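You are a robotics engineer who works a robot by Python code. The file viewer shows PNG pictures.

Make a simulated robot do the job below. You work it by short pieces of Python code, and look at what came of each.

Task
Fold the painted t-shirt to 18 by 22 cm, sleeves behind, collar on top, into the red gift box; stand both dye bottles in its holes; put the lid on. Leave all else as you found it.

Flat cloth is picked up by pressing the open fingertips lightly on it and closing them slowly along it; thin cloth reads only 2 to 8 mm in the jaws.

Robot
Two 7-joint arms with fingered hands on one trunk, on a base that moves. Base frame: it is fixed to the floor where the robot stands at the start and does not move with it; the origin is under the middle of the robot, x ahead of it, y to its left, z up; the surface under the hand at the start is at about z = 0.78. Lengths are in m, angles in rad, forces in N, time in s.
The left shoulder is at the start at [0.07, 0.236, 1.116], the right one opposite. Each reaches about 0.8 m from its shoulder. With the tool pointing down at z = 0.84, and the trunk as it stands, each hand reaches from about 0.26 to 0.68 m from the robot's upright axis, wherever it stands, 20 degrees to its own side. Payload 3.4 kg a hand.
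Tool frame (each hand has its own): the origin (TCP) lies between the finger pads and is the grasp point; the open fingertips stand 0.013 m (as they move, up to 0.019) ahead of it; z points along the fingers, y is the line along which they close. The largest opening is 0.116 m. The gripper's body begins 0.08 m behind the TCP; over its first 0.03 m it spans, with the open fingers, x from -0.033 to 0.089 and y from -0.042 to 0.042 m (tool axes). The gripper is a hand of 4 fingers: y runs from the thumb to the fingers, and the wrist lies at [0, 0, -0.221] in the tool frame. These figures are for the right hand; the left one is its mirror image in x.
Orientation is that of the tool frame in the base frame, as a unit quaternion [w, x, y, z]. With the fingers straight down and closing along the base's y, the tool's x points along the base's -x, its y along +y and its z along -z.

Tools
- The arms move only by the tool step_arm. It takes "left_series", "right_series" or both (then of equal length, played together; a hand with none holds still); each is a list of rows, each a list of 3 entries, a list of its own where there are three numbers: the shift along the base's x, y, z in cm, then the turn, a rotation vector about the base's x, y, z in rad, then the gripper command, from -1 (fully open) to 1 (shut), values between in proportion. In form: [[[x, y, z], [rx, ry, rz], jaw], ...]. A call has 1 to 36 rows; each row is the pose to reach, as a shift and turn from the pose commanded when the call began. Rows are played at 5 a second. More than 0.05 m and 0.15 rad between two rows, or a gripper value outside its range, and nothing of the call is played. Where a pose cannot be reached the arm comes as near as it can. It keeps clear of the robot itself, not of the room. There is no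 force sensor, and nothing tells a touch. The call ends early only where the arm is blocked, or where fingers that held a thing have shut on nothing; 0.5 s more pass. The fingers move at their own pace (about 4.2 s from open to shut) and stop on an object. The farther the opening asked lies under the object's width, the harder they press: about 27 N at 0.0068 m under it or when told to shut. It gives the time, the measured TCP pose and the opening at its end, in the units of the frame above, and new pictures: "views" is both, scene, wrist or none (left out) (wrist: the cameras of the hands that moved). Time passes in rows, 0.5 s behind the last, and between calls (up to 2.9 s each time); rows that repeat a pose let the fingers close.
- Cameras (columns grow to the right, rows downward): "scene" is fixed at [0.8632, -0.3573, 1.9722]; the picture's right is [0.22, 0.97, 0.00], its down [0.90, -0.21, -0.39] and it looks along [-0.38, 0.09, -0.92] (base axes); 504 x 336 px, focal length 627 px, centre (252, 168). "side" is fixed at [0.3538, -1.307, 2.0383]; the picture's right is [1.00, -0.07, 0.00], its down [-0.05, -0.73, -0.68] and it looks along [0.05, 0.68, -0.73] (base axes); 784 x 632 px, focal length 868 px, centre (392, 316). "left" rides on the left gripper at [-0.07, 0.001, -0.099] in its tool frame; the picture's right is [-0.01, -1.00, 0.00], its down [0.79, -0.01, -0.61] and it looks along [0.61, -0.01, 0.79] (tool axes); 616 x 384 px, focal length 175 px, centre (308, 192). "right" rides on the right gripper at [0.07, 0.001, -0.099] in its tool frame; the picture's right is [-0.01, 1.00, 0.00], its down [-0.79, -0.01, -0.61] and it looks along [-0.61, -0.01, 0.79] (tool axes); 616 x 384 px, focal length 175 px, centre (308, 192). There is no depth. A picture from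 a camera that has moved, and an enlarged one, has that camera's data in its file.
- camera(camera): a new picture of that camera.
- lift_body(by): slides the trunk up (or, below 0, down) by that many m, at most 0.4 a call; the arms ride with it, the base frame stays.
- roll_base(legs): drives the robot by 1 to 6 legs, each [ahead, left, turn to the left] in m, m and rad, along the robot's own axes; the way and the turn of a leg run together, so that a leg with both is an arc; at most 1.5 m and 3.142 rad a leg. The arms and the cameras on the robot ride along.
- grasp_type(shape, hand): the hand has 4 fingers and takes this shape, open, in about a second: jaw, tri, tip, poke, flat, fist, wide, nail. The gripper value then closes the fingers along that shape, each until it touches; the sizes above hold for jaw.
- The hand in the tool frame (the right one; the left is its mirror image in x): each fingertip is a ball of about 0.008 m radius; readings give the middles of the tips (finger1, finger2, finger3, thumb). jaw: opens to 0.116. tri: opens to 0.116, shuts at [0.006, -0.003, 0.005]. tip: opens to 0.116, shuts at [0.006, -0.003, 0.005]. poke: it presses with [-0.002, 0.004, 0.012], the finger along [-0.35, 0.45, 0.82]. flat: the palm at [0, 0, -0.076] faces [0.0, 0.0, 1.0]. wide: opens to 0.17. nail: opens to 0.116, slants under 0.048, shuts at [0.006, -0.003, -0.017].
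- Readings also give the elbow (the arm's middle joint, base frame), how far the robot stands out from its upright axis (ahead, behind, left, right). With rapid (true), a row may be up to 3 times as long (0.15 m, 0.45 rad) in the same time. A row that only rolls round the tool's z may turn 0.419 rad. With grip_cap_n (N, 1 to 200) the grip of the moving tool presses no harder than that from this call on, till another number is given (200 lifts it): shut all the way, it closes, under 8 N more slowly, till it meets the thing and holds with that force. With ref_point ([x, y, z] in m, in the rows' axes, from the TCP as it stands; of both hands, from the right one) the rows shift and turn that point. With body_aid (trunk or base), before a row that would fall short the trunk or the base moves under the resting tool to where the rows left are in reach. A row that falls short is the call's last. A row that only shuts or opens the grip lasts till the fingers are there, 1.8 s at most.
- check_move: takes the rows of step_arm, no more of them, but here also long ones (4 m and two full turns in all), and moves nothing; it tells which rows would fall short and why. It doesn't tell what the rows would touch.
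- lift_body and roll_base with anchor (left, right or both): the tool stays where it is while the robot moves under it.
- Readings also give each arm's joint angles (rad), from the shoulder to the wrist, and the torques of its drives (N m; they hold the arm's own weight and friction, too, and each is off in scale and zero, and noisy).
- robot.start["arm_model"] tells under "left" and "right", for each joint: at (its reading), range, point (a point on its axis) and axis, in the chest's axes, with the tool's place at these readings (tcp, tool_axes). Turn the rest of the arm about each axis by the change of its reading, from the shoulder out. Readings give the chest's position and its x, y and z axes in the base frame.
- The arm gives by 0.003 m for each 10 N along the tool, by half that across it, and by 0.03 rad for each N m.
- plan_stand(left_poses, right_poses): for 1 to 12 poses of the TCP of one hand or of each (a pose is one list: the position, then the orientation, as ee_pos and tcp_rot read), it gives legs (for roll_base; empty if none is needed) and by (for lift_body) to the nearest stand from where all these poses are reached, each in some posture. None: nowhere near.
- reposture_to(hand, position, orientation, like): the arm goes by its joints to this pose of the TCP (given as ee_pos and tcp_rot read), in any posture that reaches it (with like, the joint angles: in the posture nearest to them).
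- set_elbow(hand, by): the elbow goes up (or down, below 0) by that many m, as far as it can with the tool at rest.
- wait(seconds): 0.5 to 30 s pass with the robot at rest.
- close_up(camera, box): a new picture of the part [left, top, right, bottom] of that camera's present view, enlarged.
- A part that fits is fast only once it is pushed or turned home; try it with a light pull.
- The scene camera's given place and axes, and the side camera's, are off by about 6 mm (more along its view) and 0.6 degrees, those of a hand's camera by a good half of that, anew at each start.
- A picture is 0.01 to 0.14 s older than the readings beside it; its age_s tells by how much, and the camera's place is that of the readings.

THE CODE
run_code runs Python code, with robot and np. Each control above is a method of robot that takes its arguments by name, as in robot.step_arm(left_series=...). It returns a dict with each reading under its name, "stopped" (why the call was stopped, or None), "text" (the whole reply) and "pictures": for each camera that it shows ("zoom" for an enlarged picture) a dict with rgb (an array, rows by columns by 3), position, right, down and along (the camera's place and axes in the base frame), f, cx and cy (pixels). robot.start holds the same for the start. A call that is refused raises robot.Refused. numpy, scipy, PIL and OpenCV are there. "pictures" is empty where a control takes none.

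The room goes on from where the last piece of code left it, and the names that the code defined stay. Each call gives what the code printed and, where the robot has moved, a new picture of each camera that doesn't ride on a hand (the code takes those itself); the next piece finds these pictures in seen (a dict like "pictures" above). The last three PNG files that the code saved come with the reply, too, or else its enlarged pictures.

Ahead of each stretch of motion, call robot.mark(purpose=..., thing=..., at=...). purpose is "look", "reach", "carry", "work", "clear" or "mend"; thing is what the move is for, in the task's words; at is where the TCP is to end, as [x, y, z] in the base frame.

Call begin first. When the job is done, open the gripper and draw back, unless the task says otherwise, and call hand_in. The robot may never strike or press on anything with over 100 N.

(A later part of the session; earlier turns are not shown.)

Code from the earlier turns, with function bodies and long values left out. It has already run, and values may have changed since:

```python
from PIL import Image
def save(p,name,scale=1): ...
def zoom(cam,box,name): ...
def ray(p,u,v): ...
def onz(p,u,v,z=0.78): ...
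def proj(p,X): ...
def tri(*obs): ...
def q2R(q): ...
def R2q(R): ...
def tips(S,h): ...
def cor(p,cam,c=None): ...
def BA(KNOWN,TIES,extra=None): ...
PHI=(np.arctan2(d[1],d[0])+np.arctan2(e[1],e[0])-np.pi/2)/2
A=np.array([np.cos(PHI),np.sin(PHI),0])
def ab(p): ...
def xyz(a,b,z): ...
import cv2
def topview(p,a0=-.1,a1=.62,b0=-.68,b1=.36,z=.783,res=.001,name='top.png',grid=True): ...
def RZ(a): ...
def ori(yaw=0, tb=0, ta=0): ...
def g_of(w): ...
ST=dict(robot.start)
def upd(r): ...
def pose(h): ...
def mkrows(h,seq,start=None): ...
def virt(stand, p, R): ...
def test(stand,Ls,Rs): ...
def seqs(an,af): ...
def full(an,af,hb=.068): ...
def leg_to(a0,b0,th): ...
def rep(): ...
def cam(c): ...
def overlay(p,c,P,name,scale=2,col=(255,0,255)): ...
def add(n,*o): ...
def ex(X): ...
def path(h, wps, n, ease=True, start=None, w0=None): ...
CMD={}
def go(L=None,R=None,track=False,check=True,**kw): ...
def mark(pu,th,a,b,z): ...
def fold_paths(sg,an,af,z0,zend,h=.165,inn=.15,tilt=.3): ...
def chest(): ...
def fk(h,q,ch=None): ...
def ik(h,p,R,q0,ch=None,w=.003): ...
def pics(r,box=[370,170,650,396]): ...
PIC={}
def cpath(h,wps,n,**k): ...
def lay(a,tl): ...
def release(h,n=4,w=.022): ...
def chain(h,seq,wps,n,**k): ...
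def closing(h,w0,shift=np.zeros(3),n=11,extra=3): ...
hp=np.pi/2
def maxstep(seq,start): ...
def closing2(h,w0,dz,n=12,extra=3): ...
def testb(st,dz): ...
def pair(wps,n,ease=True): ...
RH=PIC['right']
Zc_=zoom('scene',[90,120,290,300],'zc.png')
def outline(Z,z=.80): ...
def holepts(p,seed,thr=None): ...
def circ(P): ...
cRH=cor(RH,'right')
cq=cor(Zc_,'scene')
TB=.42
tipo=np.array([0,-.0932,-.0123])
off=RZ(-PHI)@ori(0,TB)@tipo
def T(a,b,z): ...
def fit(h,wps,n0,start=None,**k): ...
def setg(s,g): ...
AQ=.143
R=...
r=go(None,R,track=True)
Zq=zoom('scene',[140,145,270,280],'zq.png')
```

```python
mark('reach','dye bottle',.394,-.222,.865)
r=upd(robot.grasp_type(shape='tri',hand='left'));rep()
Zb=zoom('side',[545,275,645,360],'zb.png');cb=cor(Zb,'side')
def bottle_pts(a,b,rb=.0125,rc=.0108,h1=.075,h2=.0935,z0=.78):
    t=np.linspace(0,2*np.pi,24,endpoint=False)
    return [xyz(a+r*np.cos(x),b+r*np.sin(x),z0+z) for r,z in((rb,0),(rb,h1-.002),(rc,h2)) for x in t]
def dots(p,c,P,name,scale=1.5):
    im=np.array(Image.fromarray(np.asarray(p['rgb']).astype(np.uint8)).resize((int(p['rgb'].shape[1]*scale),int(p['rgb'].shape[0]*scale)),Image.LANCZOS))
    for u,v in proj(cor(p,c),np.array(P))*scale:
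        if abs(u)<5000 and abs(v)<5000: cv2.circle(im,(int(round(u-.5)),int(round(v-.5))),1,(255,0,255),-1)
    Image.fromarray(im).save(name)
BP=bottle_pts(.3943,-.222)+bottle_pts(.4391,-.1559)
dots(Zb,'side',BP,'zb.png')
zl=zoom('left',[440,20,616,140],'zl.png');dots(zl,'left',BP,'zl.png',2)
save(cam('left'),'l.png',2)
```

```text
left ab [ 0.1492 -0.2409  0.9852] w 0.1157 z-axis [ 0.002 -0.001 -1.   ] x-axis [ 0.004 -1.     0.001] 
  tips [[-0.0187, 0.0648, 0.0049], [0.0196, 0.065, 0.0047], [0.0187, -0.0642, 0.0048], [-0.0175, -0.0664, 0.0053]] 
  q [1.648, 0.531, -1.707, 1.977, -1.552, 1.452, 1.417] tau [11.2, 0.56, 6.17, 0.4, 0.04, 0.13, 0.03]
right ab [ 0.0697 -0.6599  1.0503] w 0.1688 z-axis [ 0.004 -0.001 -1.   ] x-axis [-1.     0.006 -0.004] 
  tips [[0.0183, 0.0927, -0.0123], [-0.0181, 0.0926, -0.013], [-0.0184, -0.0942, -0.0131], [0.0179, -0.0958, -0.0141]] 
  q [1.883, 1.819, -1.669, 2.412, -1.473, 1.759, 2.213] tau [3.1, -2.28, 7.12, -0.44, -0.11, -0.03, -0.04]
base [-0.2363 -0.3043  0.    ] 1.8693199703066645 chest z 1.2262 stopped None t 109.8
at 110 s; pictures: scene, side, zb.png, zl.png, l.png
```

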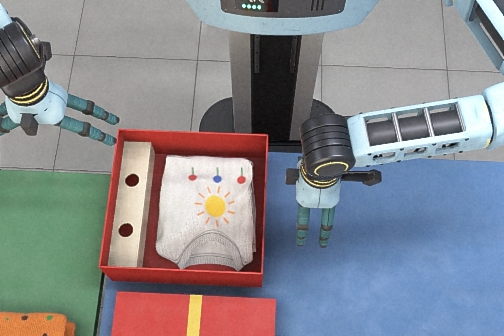

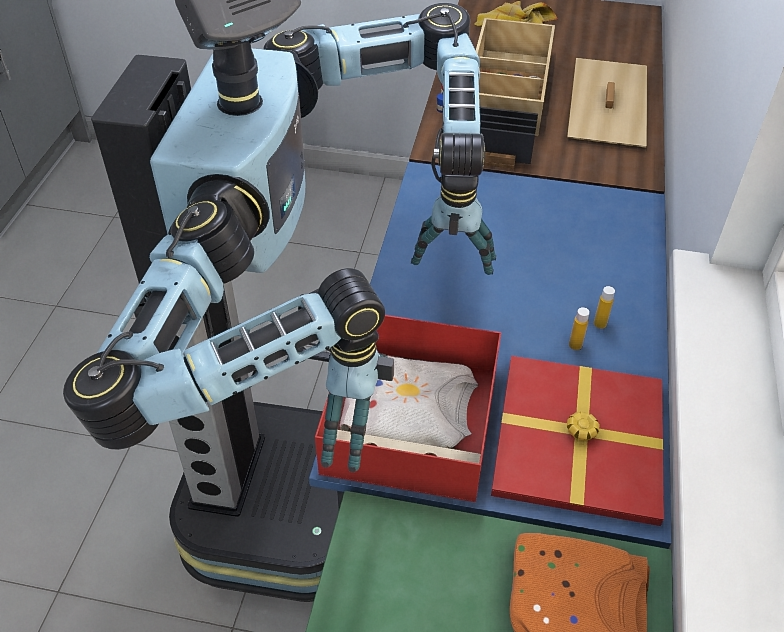

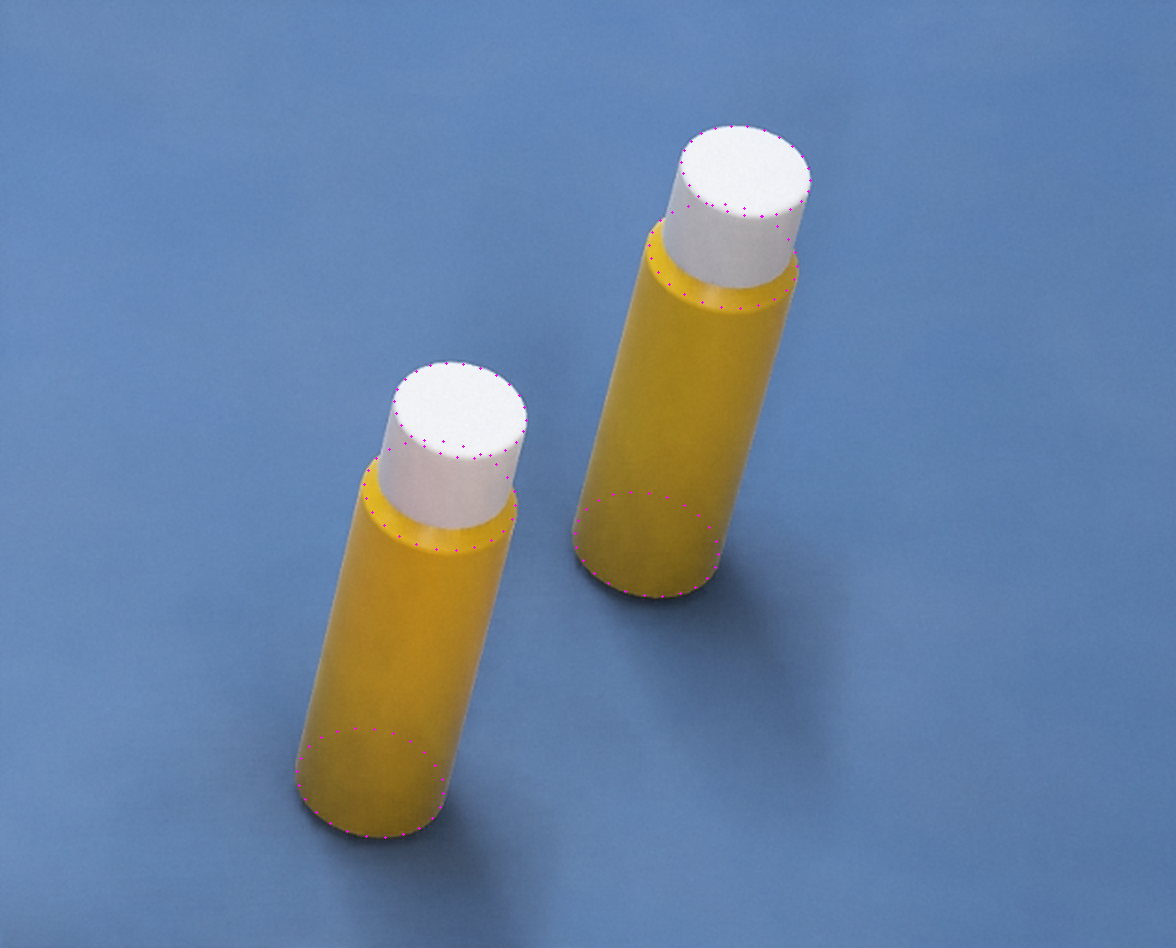

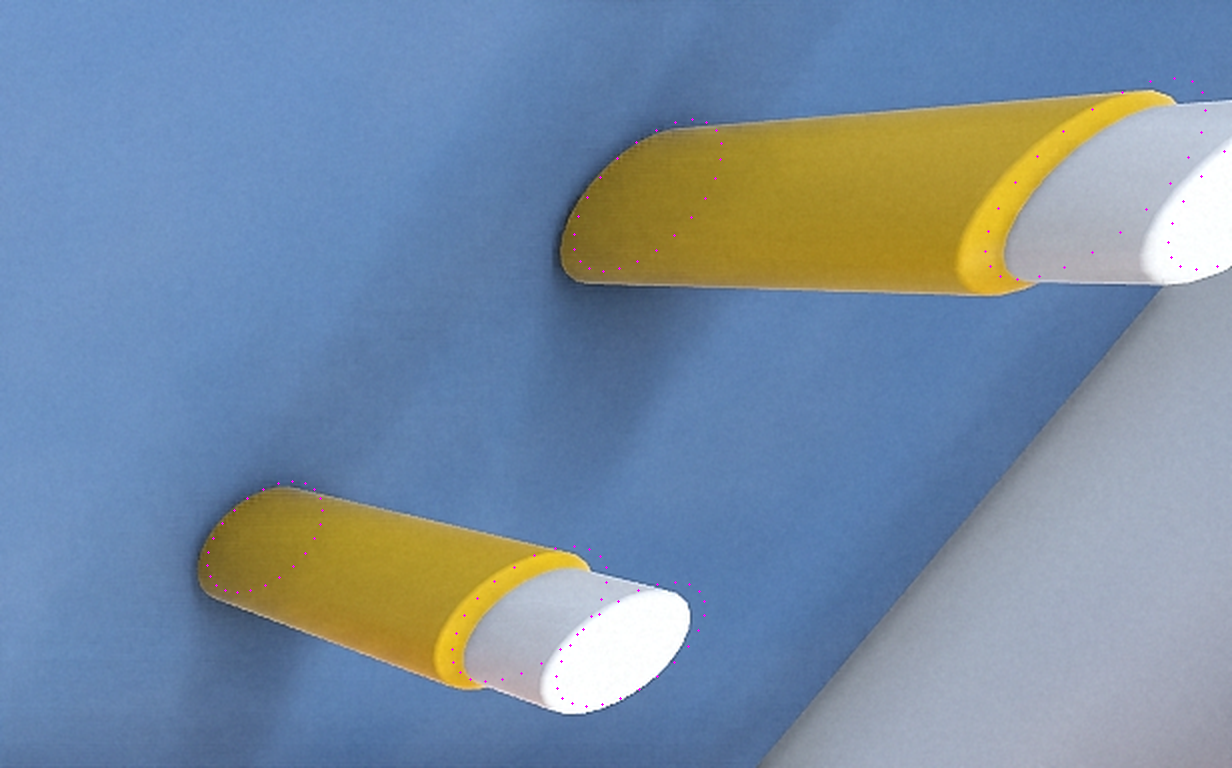

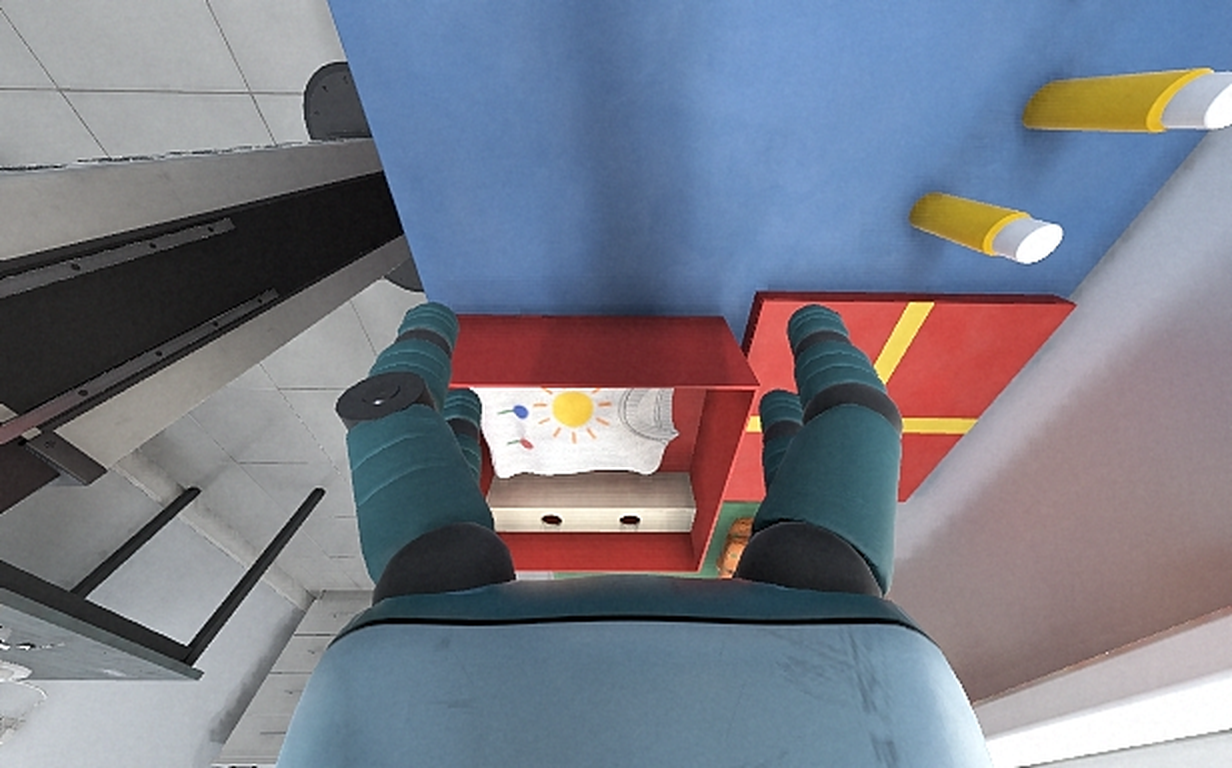

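```python
B1=np.array([.3938,-.2225]);B2=np.array([.4385,-.1565]);H1=np.array([.068,-.5742]);H2=np.array([.1675,-.574]);BOW=np.array([.415,-.438])
st=(-.24,-.37,np.radians(-30))
c=xyz(st[0],st[1],1.226);ch=(c,RZ(PHI+st[2]))
q=np.array(ST['left_joint angles'])
for y in np.linspace(hp,-hp,7): q,e=ik('left',xyz(.33,-.225,.99),ori(y),q)
print(q.round(2),e)
seq=[(.33,-.225,.99,-hp),(B1[0],B1[1]+.019,.868,-hp),(B1[0],B1[1]+.019,1.0,-hp),(H1[0],H1[1]+.019,1.0,-hp),(H1[0],H1[1]+.019,.87,-hp),(H1[0],H1[1]+.019,.98,-hp),(B2[0],B2[1]+.019,.95,-hp),(B2[0],B2[1]+.019,.868,-hp),(B2[0],B2[1]+.019,1.0,-hp),(H2[0],H2[1]+.019,1.0,-hp),(H2[0],H2[1]+.019,.87,-hp),(.3,-.5,.97,-hp),(*BOW,.82,-hp),(*BOW,.96,-hp),(.118,-.46,.96,-hp),(.118,-.46,.91,-hp)]
for w in seq:
    q,e=ik('left',xyz(*w[:3]),ori(w[3]),q,ch);print(np.round(w,3),q.round(2),round(e,4))
L=[virt(st,xyz(*w[:3]),ori(w[3]))+(0,) for w in [(.3,-.35,.99,0)]+seq]
print(robot.check_move(left_series=mkrows('left',L))['text'][:400])
```

```text
[ 1.58  0.21 -1.64  1.03 -1.53  1.52 -2.35] 3.9595317279200596e-05
[ 0.33  -0.225  0.99  -1.571] [ 1.59  1.44 -1.64  1.85 -1.58  1.53 -2.21] 0.0001
[ 0.394 -0.204  0.868 -1.571] [ 1.36  1.23 -1.73  1.41 -1.58  1.21 -2.43] 0.0001
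[ 0.394 -0.204  1.    -1.571] [ 1.59  1.32 -1.61  1.53 -1.57  1.55 -2.41] 0.0
[ 0.068 -0.555  1.    -1.571] [ 1.58  0.32 -1.6   1.91 -1.57  1.55 -1.03] 0.0001
[ 0.068 -0.555  0.87  -1.571] [ 1.38  0.28 -1.81  1.8  -1.82  1.34 -1.05] 0.0
[ 0.068 -0.555  0.98  -1.571] [ 1.55  0.32 -1.63  1.91 -1.61  1.52 -1.03] 0.0
[ 0.438 -0.138  0.95  -1.571] [ 1.49  1.28 -1.64  1.21 -1.54  1.42 -2.69] 0.0001
[ 0.438 -0.138  0.868 -1.571] [ 1.32  1.19 -1.68  1.09 -1.49  1.22 -2.73] 0.0
[ 0.438 -0.138  1.    -1.571] [ 1.57  1.29 -1.58  1.23 -1.57  1.56 -2.68] 0.0
[ 0.168 -0.555  1.    -1.571] [ 1.56  0.43 -1.58  1.7  -1.58  1.56 -1.35] 0.0001
[ 0.168 -0.555  0.87  -1.571] [ 1.36  0.38 -1.73  1.59 -1.77  1.34 -1.37] 0.0
[ 0.3   -0.5    0.97  -1.571] [ 1.52  0.59 -1.61  1.43 -1.6   1.5  -1.77] 0.0
[ 0.415 -0.438  0.82  -1.571] [ 1.25  0.4  -1.63  0.65 -1.61  1.23 -2.35] 0.0002
[ 0.415 -0.438  0.96  -1.571] [ 1.5   0.57 -1.59  0.98 -1.59  1.49 -2.21] 0.0001
[ 0.118 -0.46   0.96  -1.571] [ 1.46  0.73 -1.61  2.17 -1.7   1.52 -1.17] 0.0001
[ 0.118 -0.46   0.91  -1.571] [ 1.37  0.71 -1.7   2.12 -1.83  1.44 -1.18] 0.0
every row is in reach
left fingertips at the last pose, as now bent (base frame): [[0.594, -0.129, 0.905], [0.583, -0.093, 0.905], [0.458, -0.13, 0.905], [0.468, -0.165, 0.905]]
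at 110 s; pictures: scene, side
```

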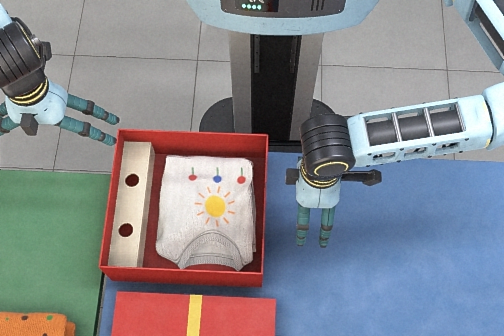

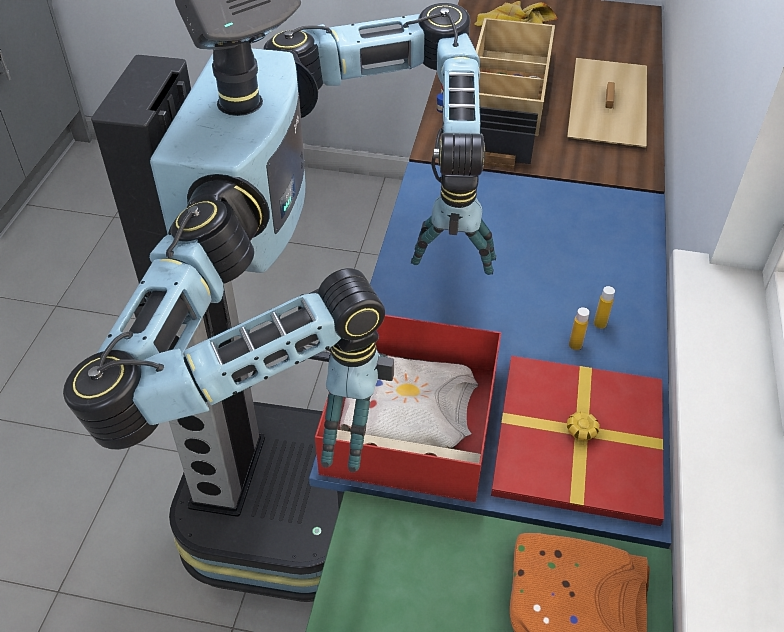

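```python
mark('reach','dye bottle',B1[0],B1[1]+.019,.868)
L=fit('left',[(.25,.195,-.235,.985,hp/2,0,0,.09),(.5,.24,-.228,.983,0,0,0,.062),(.75,.285,-.222,.98,-hp/2,0,0,.042),(1,.33,-.215,.975,-hp,0,0,.042)],22,ease=False)
print(len(L))
r=go(L,None);rep()
if r and not r['stopped']:
    lg=leg_to(*st);print(lg)
    r=upd(robot.roll_base(legs=[lg],anchor='left'));rep()
    PIC['left']=cam('left');dots(PIC['left'],'left',BP,'l.png',2);z=zoom('side',[480,200,680,370],'z.png')
```

```text
22
NOT PLAYED: left hand would fall short: row 22 (row 22: joint 5, 6, 7 at its end (1 is at the shoulder); short by 0.001 m and 0.541 rad; another posture of the arm reaches the last pose; with body_aid the robot looks for a place from which the rows are in reach)
left fingertips at the last pose, as now bent (base frame): [[0.785, -0.243, 0.97], [0.795, -0.207, 0.97], [0.669, -0.172, 0.97], [0.659, -0.208, 0.97]]
left ab [ 0.1492 -0.2409  0.9852] w 0.1157 z-axis [ 0.002 -0.001 -1.   ] x-axis [ 0.004 -1.     0.001] 
  tips [[-0.0187, 0.0648, 0.0049], [0.0196, 0.065, 0.0047], [0.0187, -0.0642, 0.0048], [-0.0175, -0.0664, 0.0053]] 
  q [1.648, 0.531, -1.707, 1.977, -1.552, 1.452, 1.417] tau [11.2, 0.56, 6.17, 0.4, 0.04, 0.13, 0.03]
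right ab [ 0.0697 -0.6599  1.0503] w 0.1688 z-axis [ 0.004 -0.001 -1.   ] x-axis [-1.     0.006 -0.004] 
  tips [[0.0183, 0.0927, -0.0123], [-0.0181, 0.0926, -0.013], [-0.0184, -0.0942, -0.0131], [0.0179, -0.0958, -0.0141]] 
  q [1.883, 1.819, -1.669, 2.412, -1.473, 1.759, 2.213] tau [3.1, -2.28, 7.12, -0.44, -0.11, -0.03, -0.04]
base [-0.2363 -0.3043  0.    ] 1.8693199703066645 chest z 1.2262 stopped None t 109.8
at 110 s; pictures: scene, side
```

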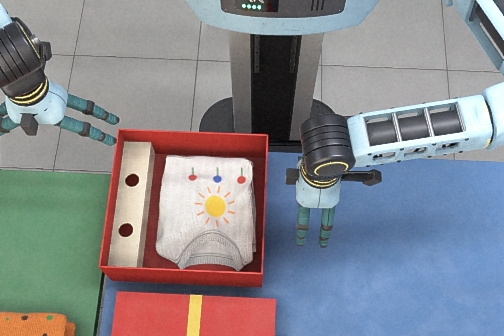

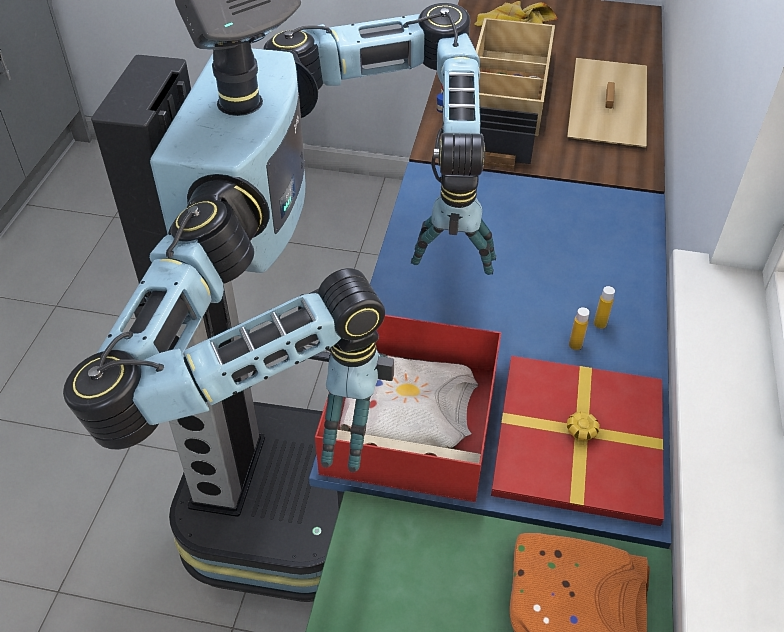

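```python
L=fit('left',[(.25,.195,-.235,.985,.83,0,0,.09),(.5,.24,-.228,.983,.09,0,0,.062),(.75,.285,-.222,.98,-.65,0,0,.042),(1,.33,-.215,.975,-1.39,0,0,.042)],21,ease=False)
print(len(L))
r=go(L,None);rep()
if r and not r['stopped']:
    lg=leg_to(*st);print(lg)
    r=upd(robot.roll_base(legs=[lg],anchor='left'));rep()
    PIC['left']=cam('left');dots(PIC['left'],'left',BP,'l.png',2);z=zoom('side',[480,200,680,370],'z.png')
```

```text
21
left ab [ 0.3306 -0.2145  0.9745] w 0.0421 z-axis [ 0.001  0.002 -1.   ] x-axis [-0.177  0.984  0.001] 
  tips [[-0.0183, 0.0298, 0.0047], [0.0193, 0.0274, 0.0036], [0.019, -0.0291, 0.0039], [-0.019, -0.0295, 0.0039]] 
  q [1.566, 0.253, -1.663, 1.08, -1.536, 1.484, -2.171] tau [14.95, 0.82, 5.34, 0.53, 0.02, 0.02, -0.01]
right ab [ 0.0697 -0.6598  1.0503] w 0.1688 z-axis [ 0.004 -0.001 -1.   ] x-axis [-1.     0.006 -0.004] 
  tips [[0.0183, 0.0927, -0.0123], [-0.0181, 0.0926, -0.013], [-0.0184, -0.0942, -0.0131], [0.0179, -0.0958, -0.0141]] 
  q [1.883, 1.82, -1.667, 2.414, -1.471, 1.761, 2.215] tau [3.28, -2.43, 7.18, -0.37, -0.11, -0.04, -0.04]
base [-0.2363 -0.3043  0.    ] 1.8693199703066645 chest z 1.226 stopped None t 114.5
[0.012492391578768726, -0.0654502587606207, -0.5562245638534328]
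left ab [ 0.3298 -0.2142  0.975 ] w 0.0421 z-axis [ 0.  0. -1.] x-axis [-0.177  0.984  0.   ] 
  tips [[-0.0183, 0.0298, 0.0047], [0.0193, 0.0274, 0.0036], [0.019, -0.0291, 0.0039], [-0.019, -0.0295, 0.0039]] 
  q [1.593, 1.48, -1.686, 1.852, -1.595, 1.48, -2.068] tau [7.3, -0.06, 6.45, 0.59, 0.07, 0.13, 0.05]
right ab [-0.1671 -0.8343  1.0505] w 0.1688 z-axis [ 0.003 -0.005 -1.   ] x-axis [-0.847  0.532 -0.005] 
  tips [[0.0183, 0.0927, -0.0123], [-0.0181, 0.0926, -0.013], [-0.0184, -0.0942, -0.0131], [0.0179, -0.0958, -0.0141]] 
  q [1.881, 1.817, -1.67, 2.41, -1.475, 1.758, 2.213] tau [2.92, -2.39, 7.0, -0.36, -0.2, -0.06, -0.1]
base [-0.2406 -0.3709  0.    ] -30.330908116045602 chest z 1.2268 stopped None t 119.7
at 120 s; pictures: scene, side, l.png, z.png
```

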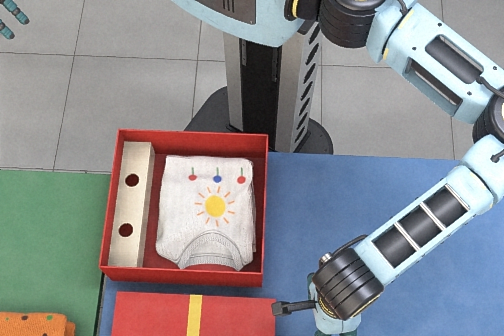

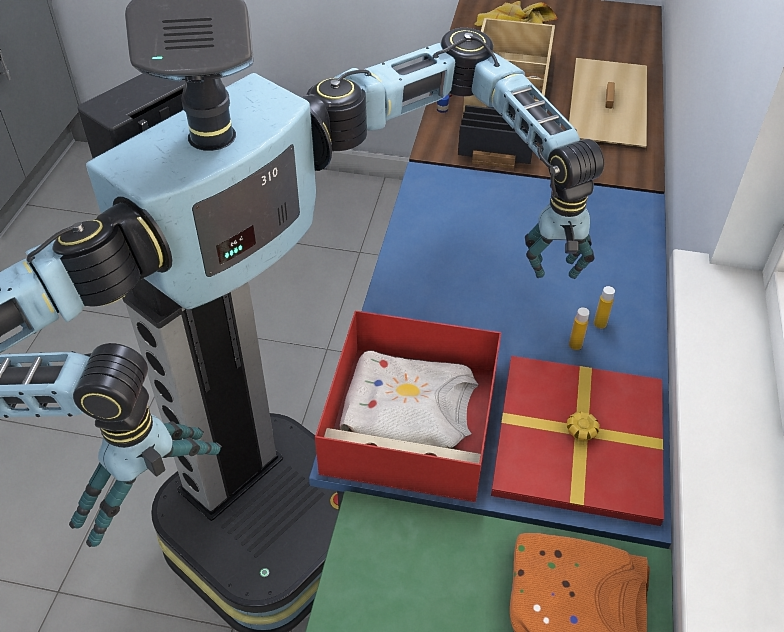

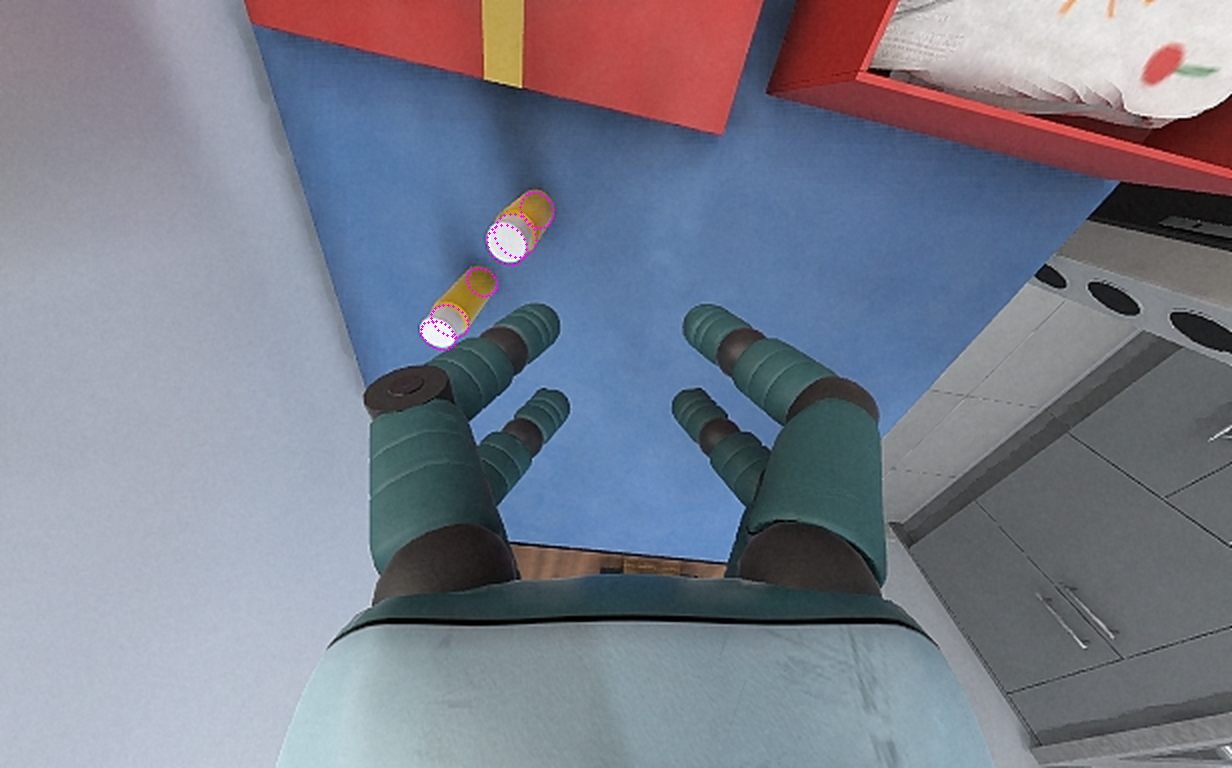

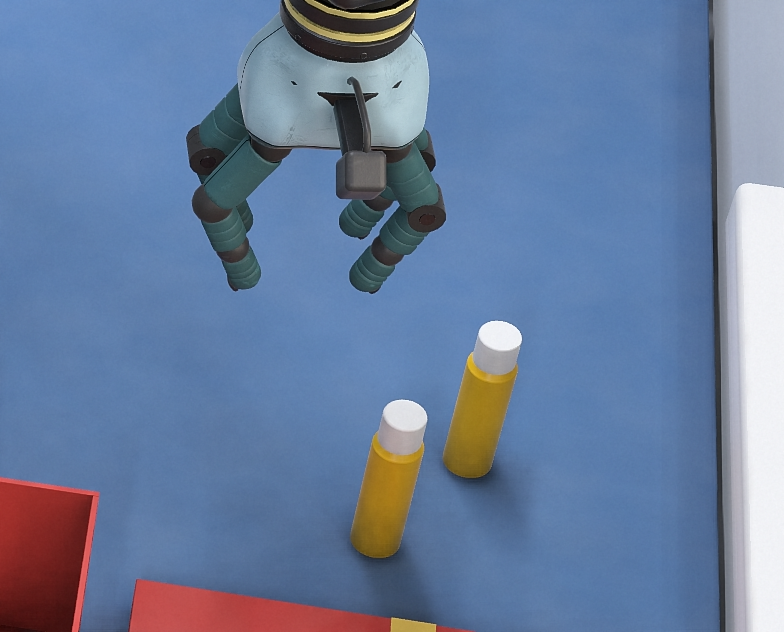

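```python
mark('reach','dye bottle',B2[0],B2[1]+.019,.87)
L=fit('left',[(.55,B2[0]-.008,B2[1]+.014,.925,-hp,0,0,.042),(.8,B2[0],B2[1]+.019,.892,-hp,0,0,.042),(1,B2[0],B2[1]+.019,.8705,-hp,0,0,.042)],12)
r=go(L,None,views='wrist');rep()
zl=zoom('left',[228,100,388,200],'zl.png');dots(zl,'left',BP+list(tips(ST,'left')),'zl.png',2)
zb=zoom('side',[555,250,665,340],'zb.png');dots(zb,'side',BP+list(tips(ST,'left')),'zb.png',1.3)
print(ab(tips(ST,'left')))
```

```text
left ab [ 0.4382 -0.1377  0.87  ] w 0.0421 z-axis [-0.003 -0.    -1.   ] x-axis [-0.001  1.    -0.   ] 
  tips [[-0.0183, 0.0298, 0.0047], [0.0193, 0.0274, 0.0036], [0.019, -0.0291, 0.0039], [-0.019, -0.0295, 0.0039]] 
  q [1.34, 1.204, -1.71, 1.096, -1.48, 1.218, -2.733] tau [10.05, 2.55, 5.27, 0.21, 0.07, 0.16, 0.06]
right ab [-0.167  -0.8338  1.0506] w 0.169 z-axis [ 0.003 -0.007 -1.   ] x-axis [-0.847  0.532 -0.006] 
  tips [[0.0183, 0.0927, -0.0123], [-0.0181, 0.0926, -0.013], [-0.0184, -0.0942, -0.0131], [0.0179, -0.0958, -0.0141]] 
  q [1.881, 1.819, -1.67, 2.412, -1.477, 1.758, 2.213] tau [3.23, -2.66, 7.11, -0.37, -0.11, -0.01, -0.05]
base [-0.2406 -0.3709  0.    ] -30.330908116045602 chest z 1.2268 stopped None t 123.3
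[[ 0.468  -0.156   0.8652]
 [ 0.4656 -0.1184  0.8663]
 [ 0.4091 -0.1187  0.8662]
 [ 0.4087 -0.1567  0.8662]]
at 123 s; pictures: scene, side, zl.png, zb.png
```

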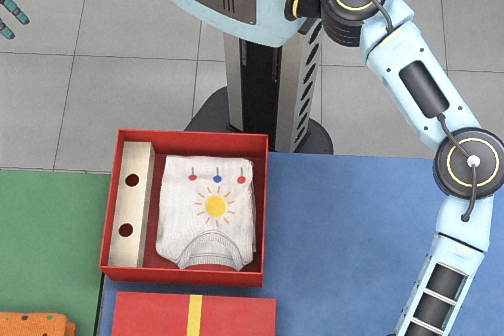

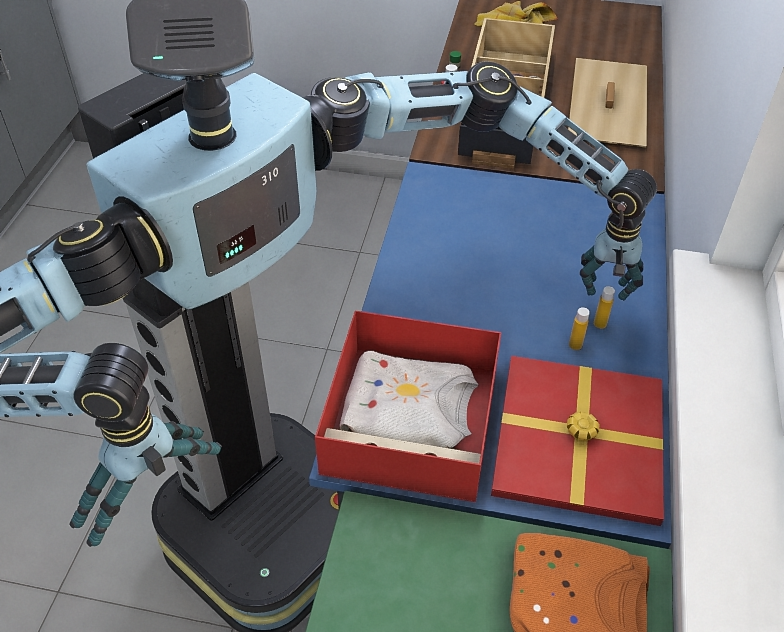

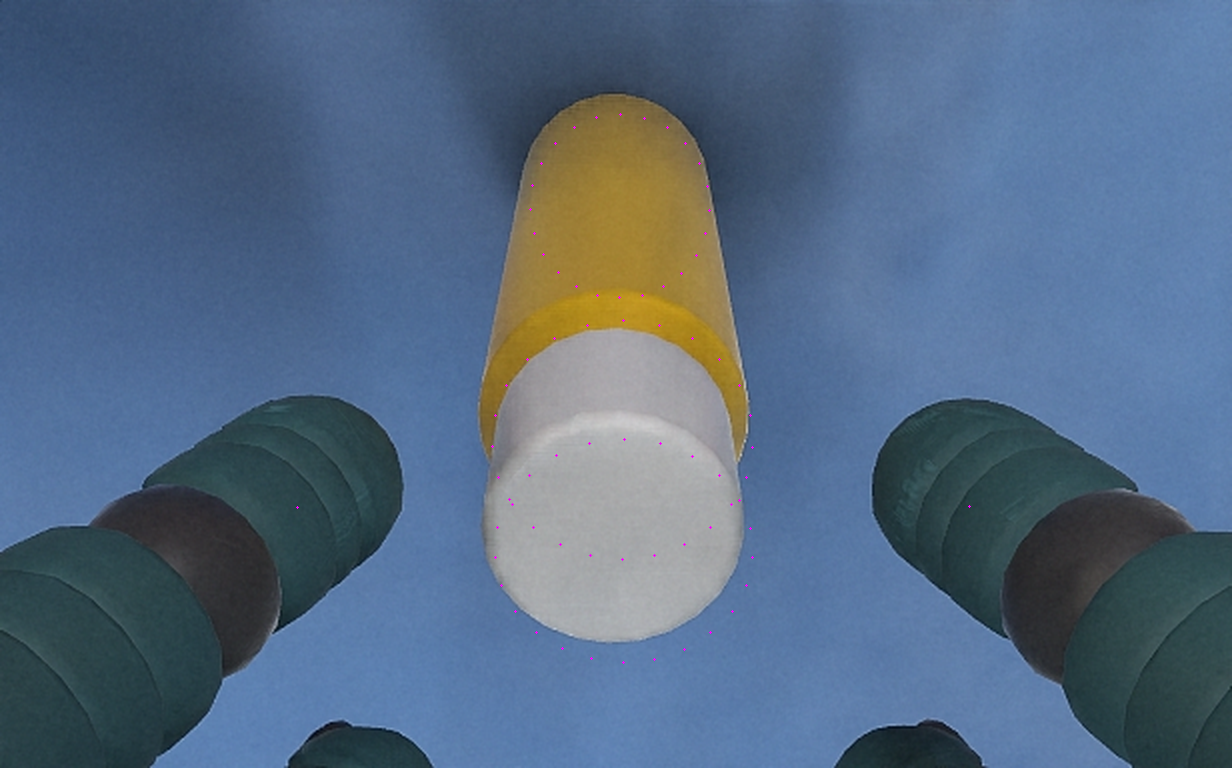

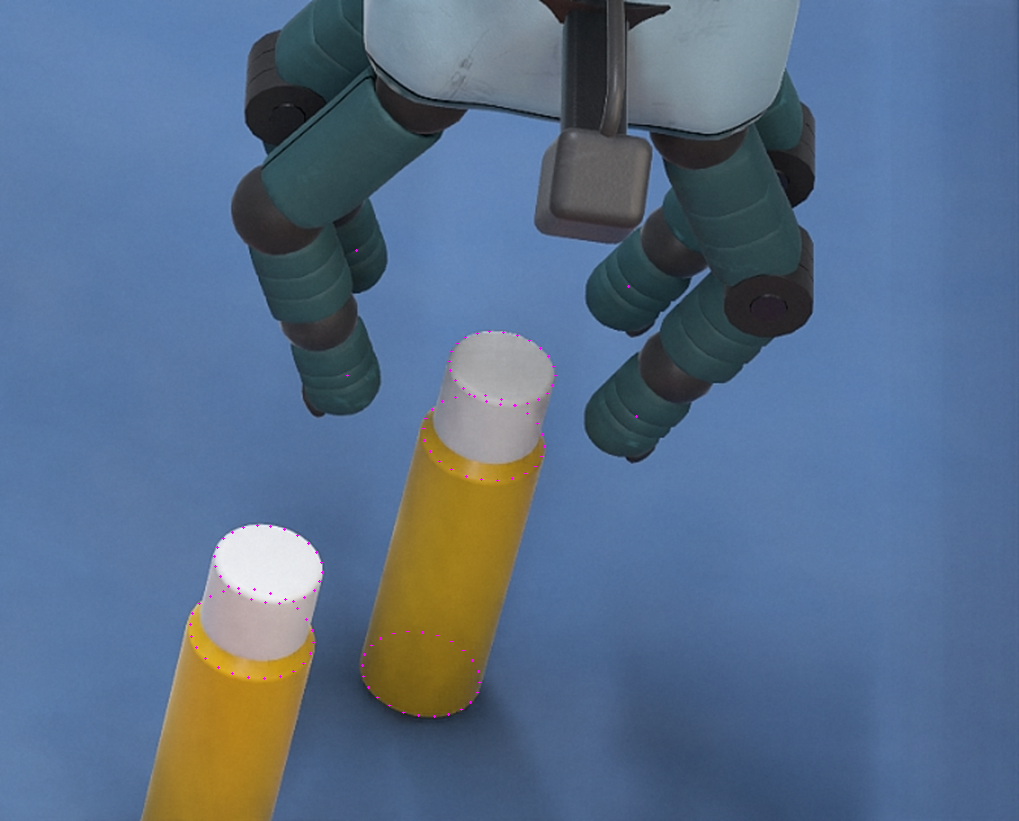

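```python
p,Rm=CMD['left'];p2=p+.0017*A
L=[(p2,Rm,g_of(w)) for w in(.036,.03,.024,.018,.012,.006,0,0)]
r=go(L,None,track=True,views='wrist',grip_cap_n=10);rep()
Zg0=zoom('left',[228,100,388,200],'zl.png');save(Zg0,'zl.png',2);Sg0=dict(ST)
zb=zoom('side',[555,250,665,340],'zb.png');dots(zb,'side',BP+list(tips(ST,'left')),'zb.png',1.3)
```

```text
left ab [ 0.44   -0.1382  0.8704] w 0.017 z-axis [-0.003 -0.    -1.   ] x-axis [-0.001  1.    -0.   ] 
  tips [[-0.0196, 0.0161, 0.004], [0.0185, 0.0062, 0.0004], [0.0189, -0.0062, 0.0011], [-0.0188, -0.0168, 0.0045]] 
  q [1.342, 1.196, -1.709, 1.086, -1.478, 1.222, -2.738] tau [9.83, 2.93, 5.3, -0.14, 0.12, 0.12, 0.02]
right ab [-0.1669 -0.8338  1.0506] w 0.169 z-axis [ 0.003 -0.007 -1.   ] x-axis [-0.847  0.532 -0.006] 
  tips [[0.0183, 0.0927, -0.0123], [-0.0181, 0.0926, -0.013], [-0.0184, -0.0942, -0.0131], [0.0179, -0.0958, -0.0141]] 
  q [1.881, 1.819, -1.67, 2.412, -1.477, 1.758, 2.211] tau [3.28, -2.47, 7.17, -0.35, -0.12, -0.02, -0.04]
base [-0.2406 -0.3709  0.    ] -30.330908116045602 chest z 1.2268 stopped None t 126.0
at 126 s; pictures: scene, side, zl.png, zb.png
```

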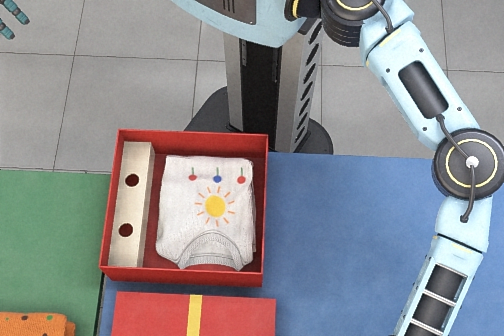

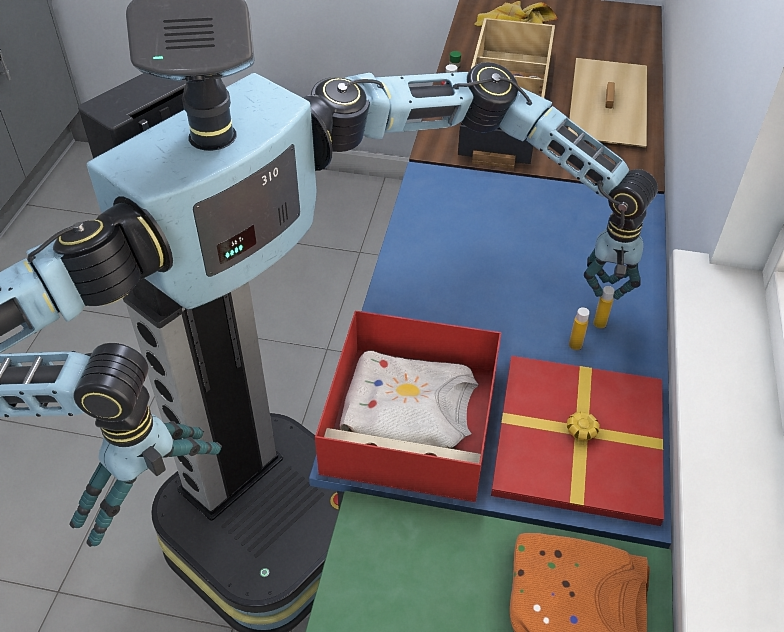

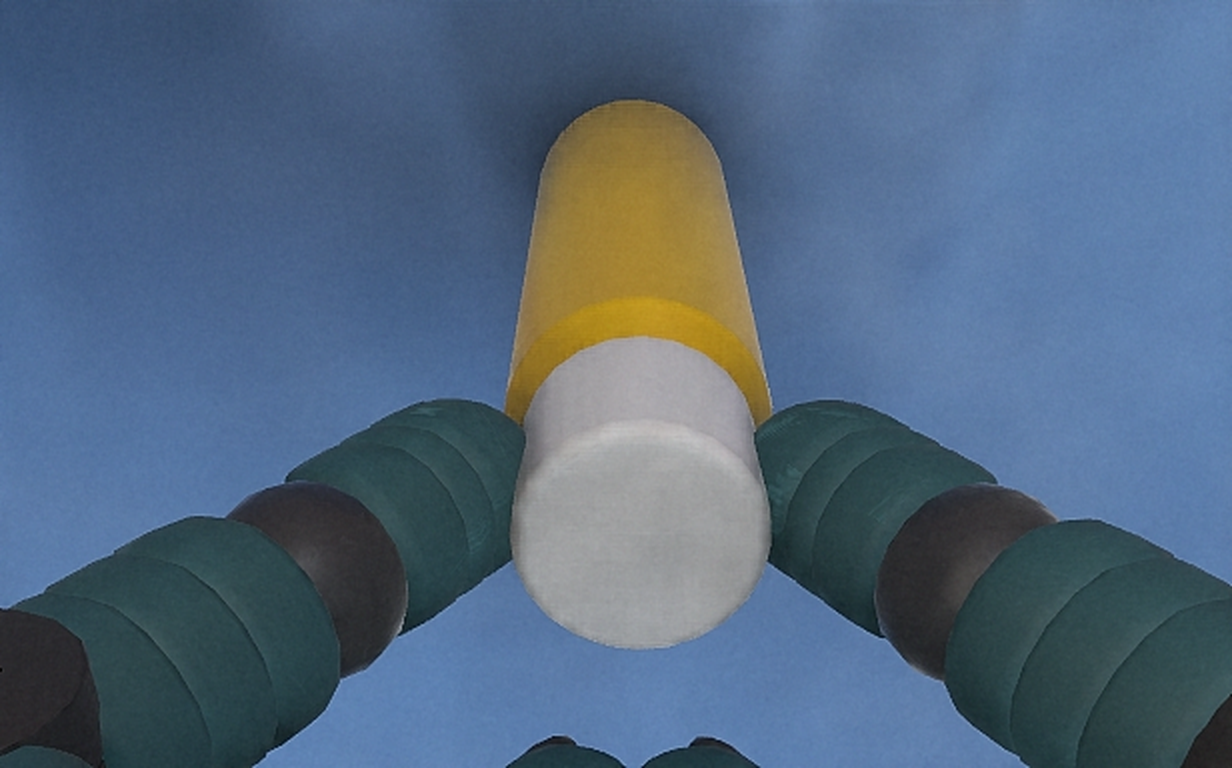

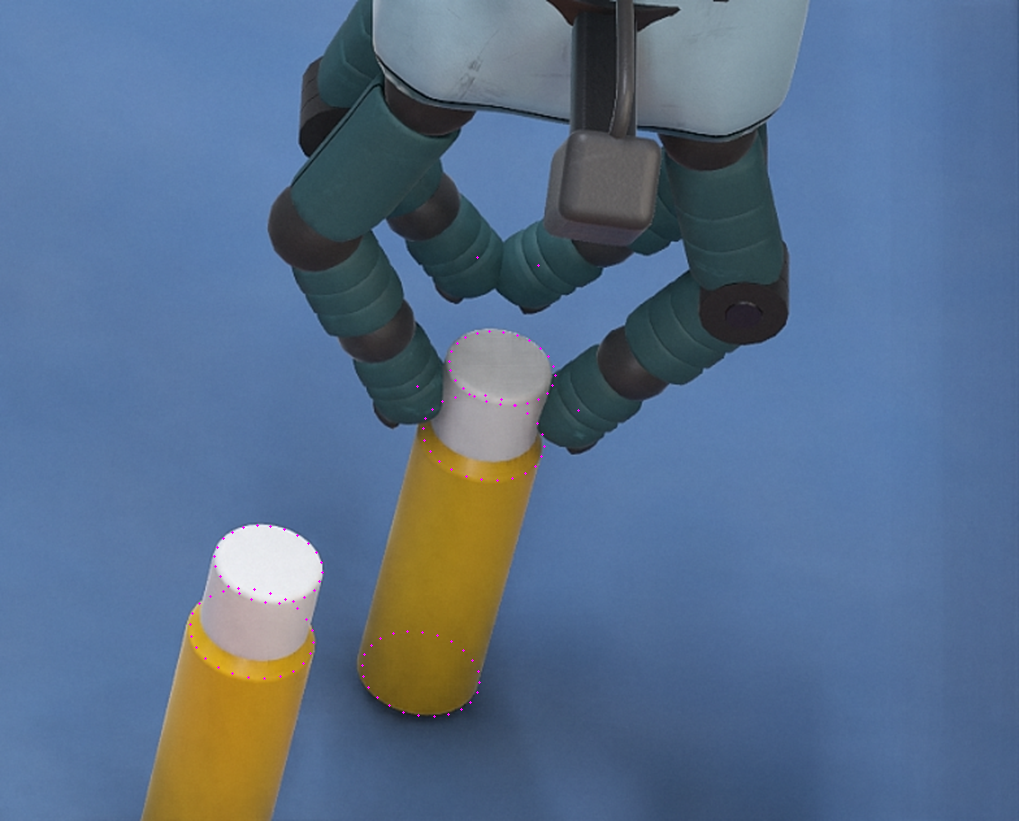

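```python
mark('carry','dye bottle',H2[0],H2[1]+.019,.874)
L=setg(fit('left',[(.25,.436,-.142,.965,-hp,0,0,0),(.45,.35,-.27,1.012,-hp,0,0,0),(.72,.2,-.51,1.005,-hp,0,0,0),(.86,H2[0]+.001,H2[1]+.02,.975,-hp,0,0,0),(1,H2[0]+.001,H2[1]+.019,.934,-hp,0,0,0)],26,start=CMD['left']),1)
for p,Rm,_ in L: print(ab(p)+[0,-.019,-.09],end=';')
r=go(L,None,track=True,views='wrist');rep()
def ring(c,r,z): return [xyz(c[0]+r*np.cos(t),c[1]+r*np.sin(t),z) for t in np.linspace(0,2*np.pi,24,endpoint=False)]
HP=ring(H1,.0138,.8375)+ring(H2,.0138,.8375)
def holeviews(k):
    global Zg1,Zsc,Zsd
    Zg1=zoom('left',[228,100,388,200],'zl.png');dots(Zg1,'left',HP,'zl.png',2)
    Zsc=zoom('scene',[90,195,180,255] if k==2 else [95,150,185,210],'zsc.png');dots(Zsc,'scene',HP,'zsc.png',2)
    Zsd=zoom('side',[385,380,500,472] if k==2 else [325,375,440,467],'zsd.png');dots(Zsd,'side',HP,'zsd.png',1.3)
holeviews(2)
```

```text
[ 0.4402 -0.1565  0.7877];[ 0.4401 -0.1566  0.7959];[ 0.44   -0.1567  0.8049];[ 0.4398 -0.1569  0.8144];[ 0.4395 -0.1573  0.8244];[ 0.4391 -0.1577  0.8348];[ 0.4385 -0.1583  0.8452];[ 0.4378 -0.159   0.8555];[ 0.437  -0.1599  0.8657];[ 0.4359 -0.1611  0.8754];[ 0.4307 -0.1685  0.8856];[ 0.4187 -0.186   0.8965];[ 0.4018 -0.211   0.907 ];[ 0.3821 -0.2404  0.9155];[ 0.3619 -0.2708  0.9209];[ 0.3434 -0.2993  0.922 ];[ 0.3228 -0.3318  0.9217];[ 0.3001 -0.3685  0.9213];[ 0.2766 -0.4068  0.9205];[ 0.2537 -0.4441  0.9195];[ 0.2328 -0.4779  0.9183];[ 0.2151 -0.5061  0.9169];[ 0.2016 -0.5267  0.9152];[ 0.191  -0.5417  0.912 ];[ 0.1813 -0.5552  0.9056];[ 0.1737 -0.5656  0.8977];[ 0.1693 -0.5717  0.8896];[ 0.1685 -0.5731  0.8823];[ 0.1685 -0.5735  0.8753];[ 0.1685 -0.5737  0.8683];[ 0.1685 -0.5738  0.8615];[ 0.1685 -0.5739  0.8551];[ 0.1685 -0.574   0.8492];[ 0.1685 -0.574   0.844 ];left ab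 [ 0.1685 -0.5553  0.9336] w 0.017 z-axis [-0.002  0.001 -1.   ] x-axis [0.001 1.    0.001] 
  tips [[-0.0196, 0.0161, 0.004], [0.0185, 0.0062, 0.0004], [0.0189, -0.0062, 0.0011], [-0.0188, -0.0168, 0.0045]] 
  q [1.515, 0.429, -1.721, 1.688, -1.642, 1.405, -1.349] tau [12.12, 0.76, 6.48, 1.01, 0.05, 0.06, 0.01]
right ab [-0.1676 -0.8349  1.0501] w 0.169 z-axis [ 0.003 -0.005 -1.   ] x-axis [-0.847  0.532 -0.005] 
  tips [[0.0183, 0.0927, -0.0123], [-0.0181, 0.0926, -0.013], [-0.0184, -0.0942, -0.0131], [0.0179, -0.0958, -0.0141]] 
  q [1.885, 1.82, -1.674, 2.414, -1.477, 1.758, 2.213] tau [3.22, -2.7, 7.1, -0.36, -0.13, -0.01, -0.04]
base [-0.2406 -0.3709  0.    ] -30.330908116045602 chest z 1.227 stopped None t 134.1
at 134 s; pictures: scene, side, zl.png, zsc.png, zsd.png
```

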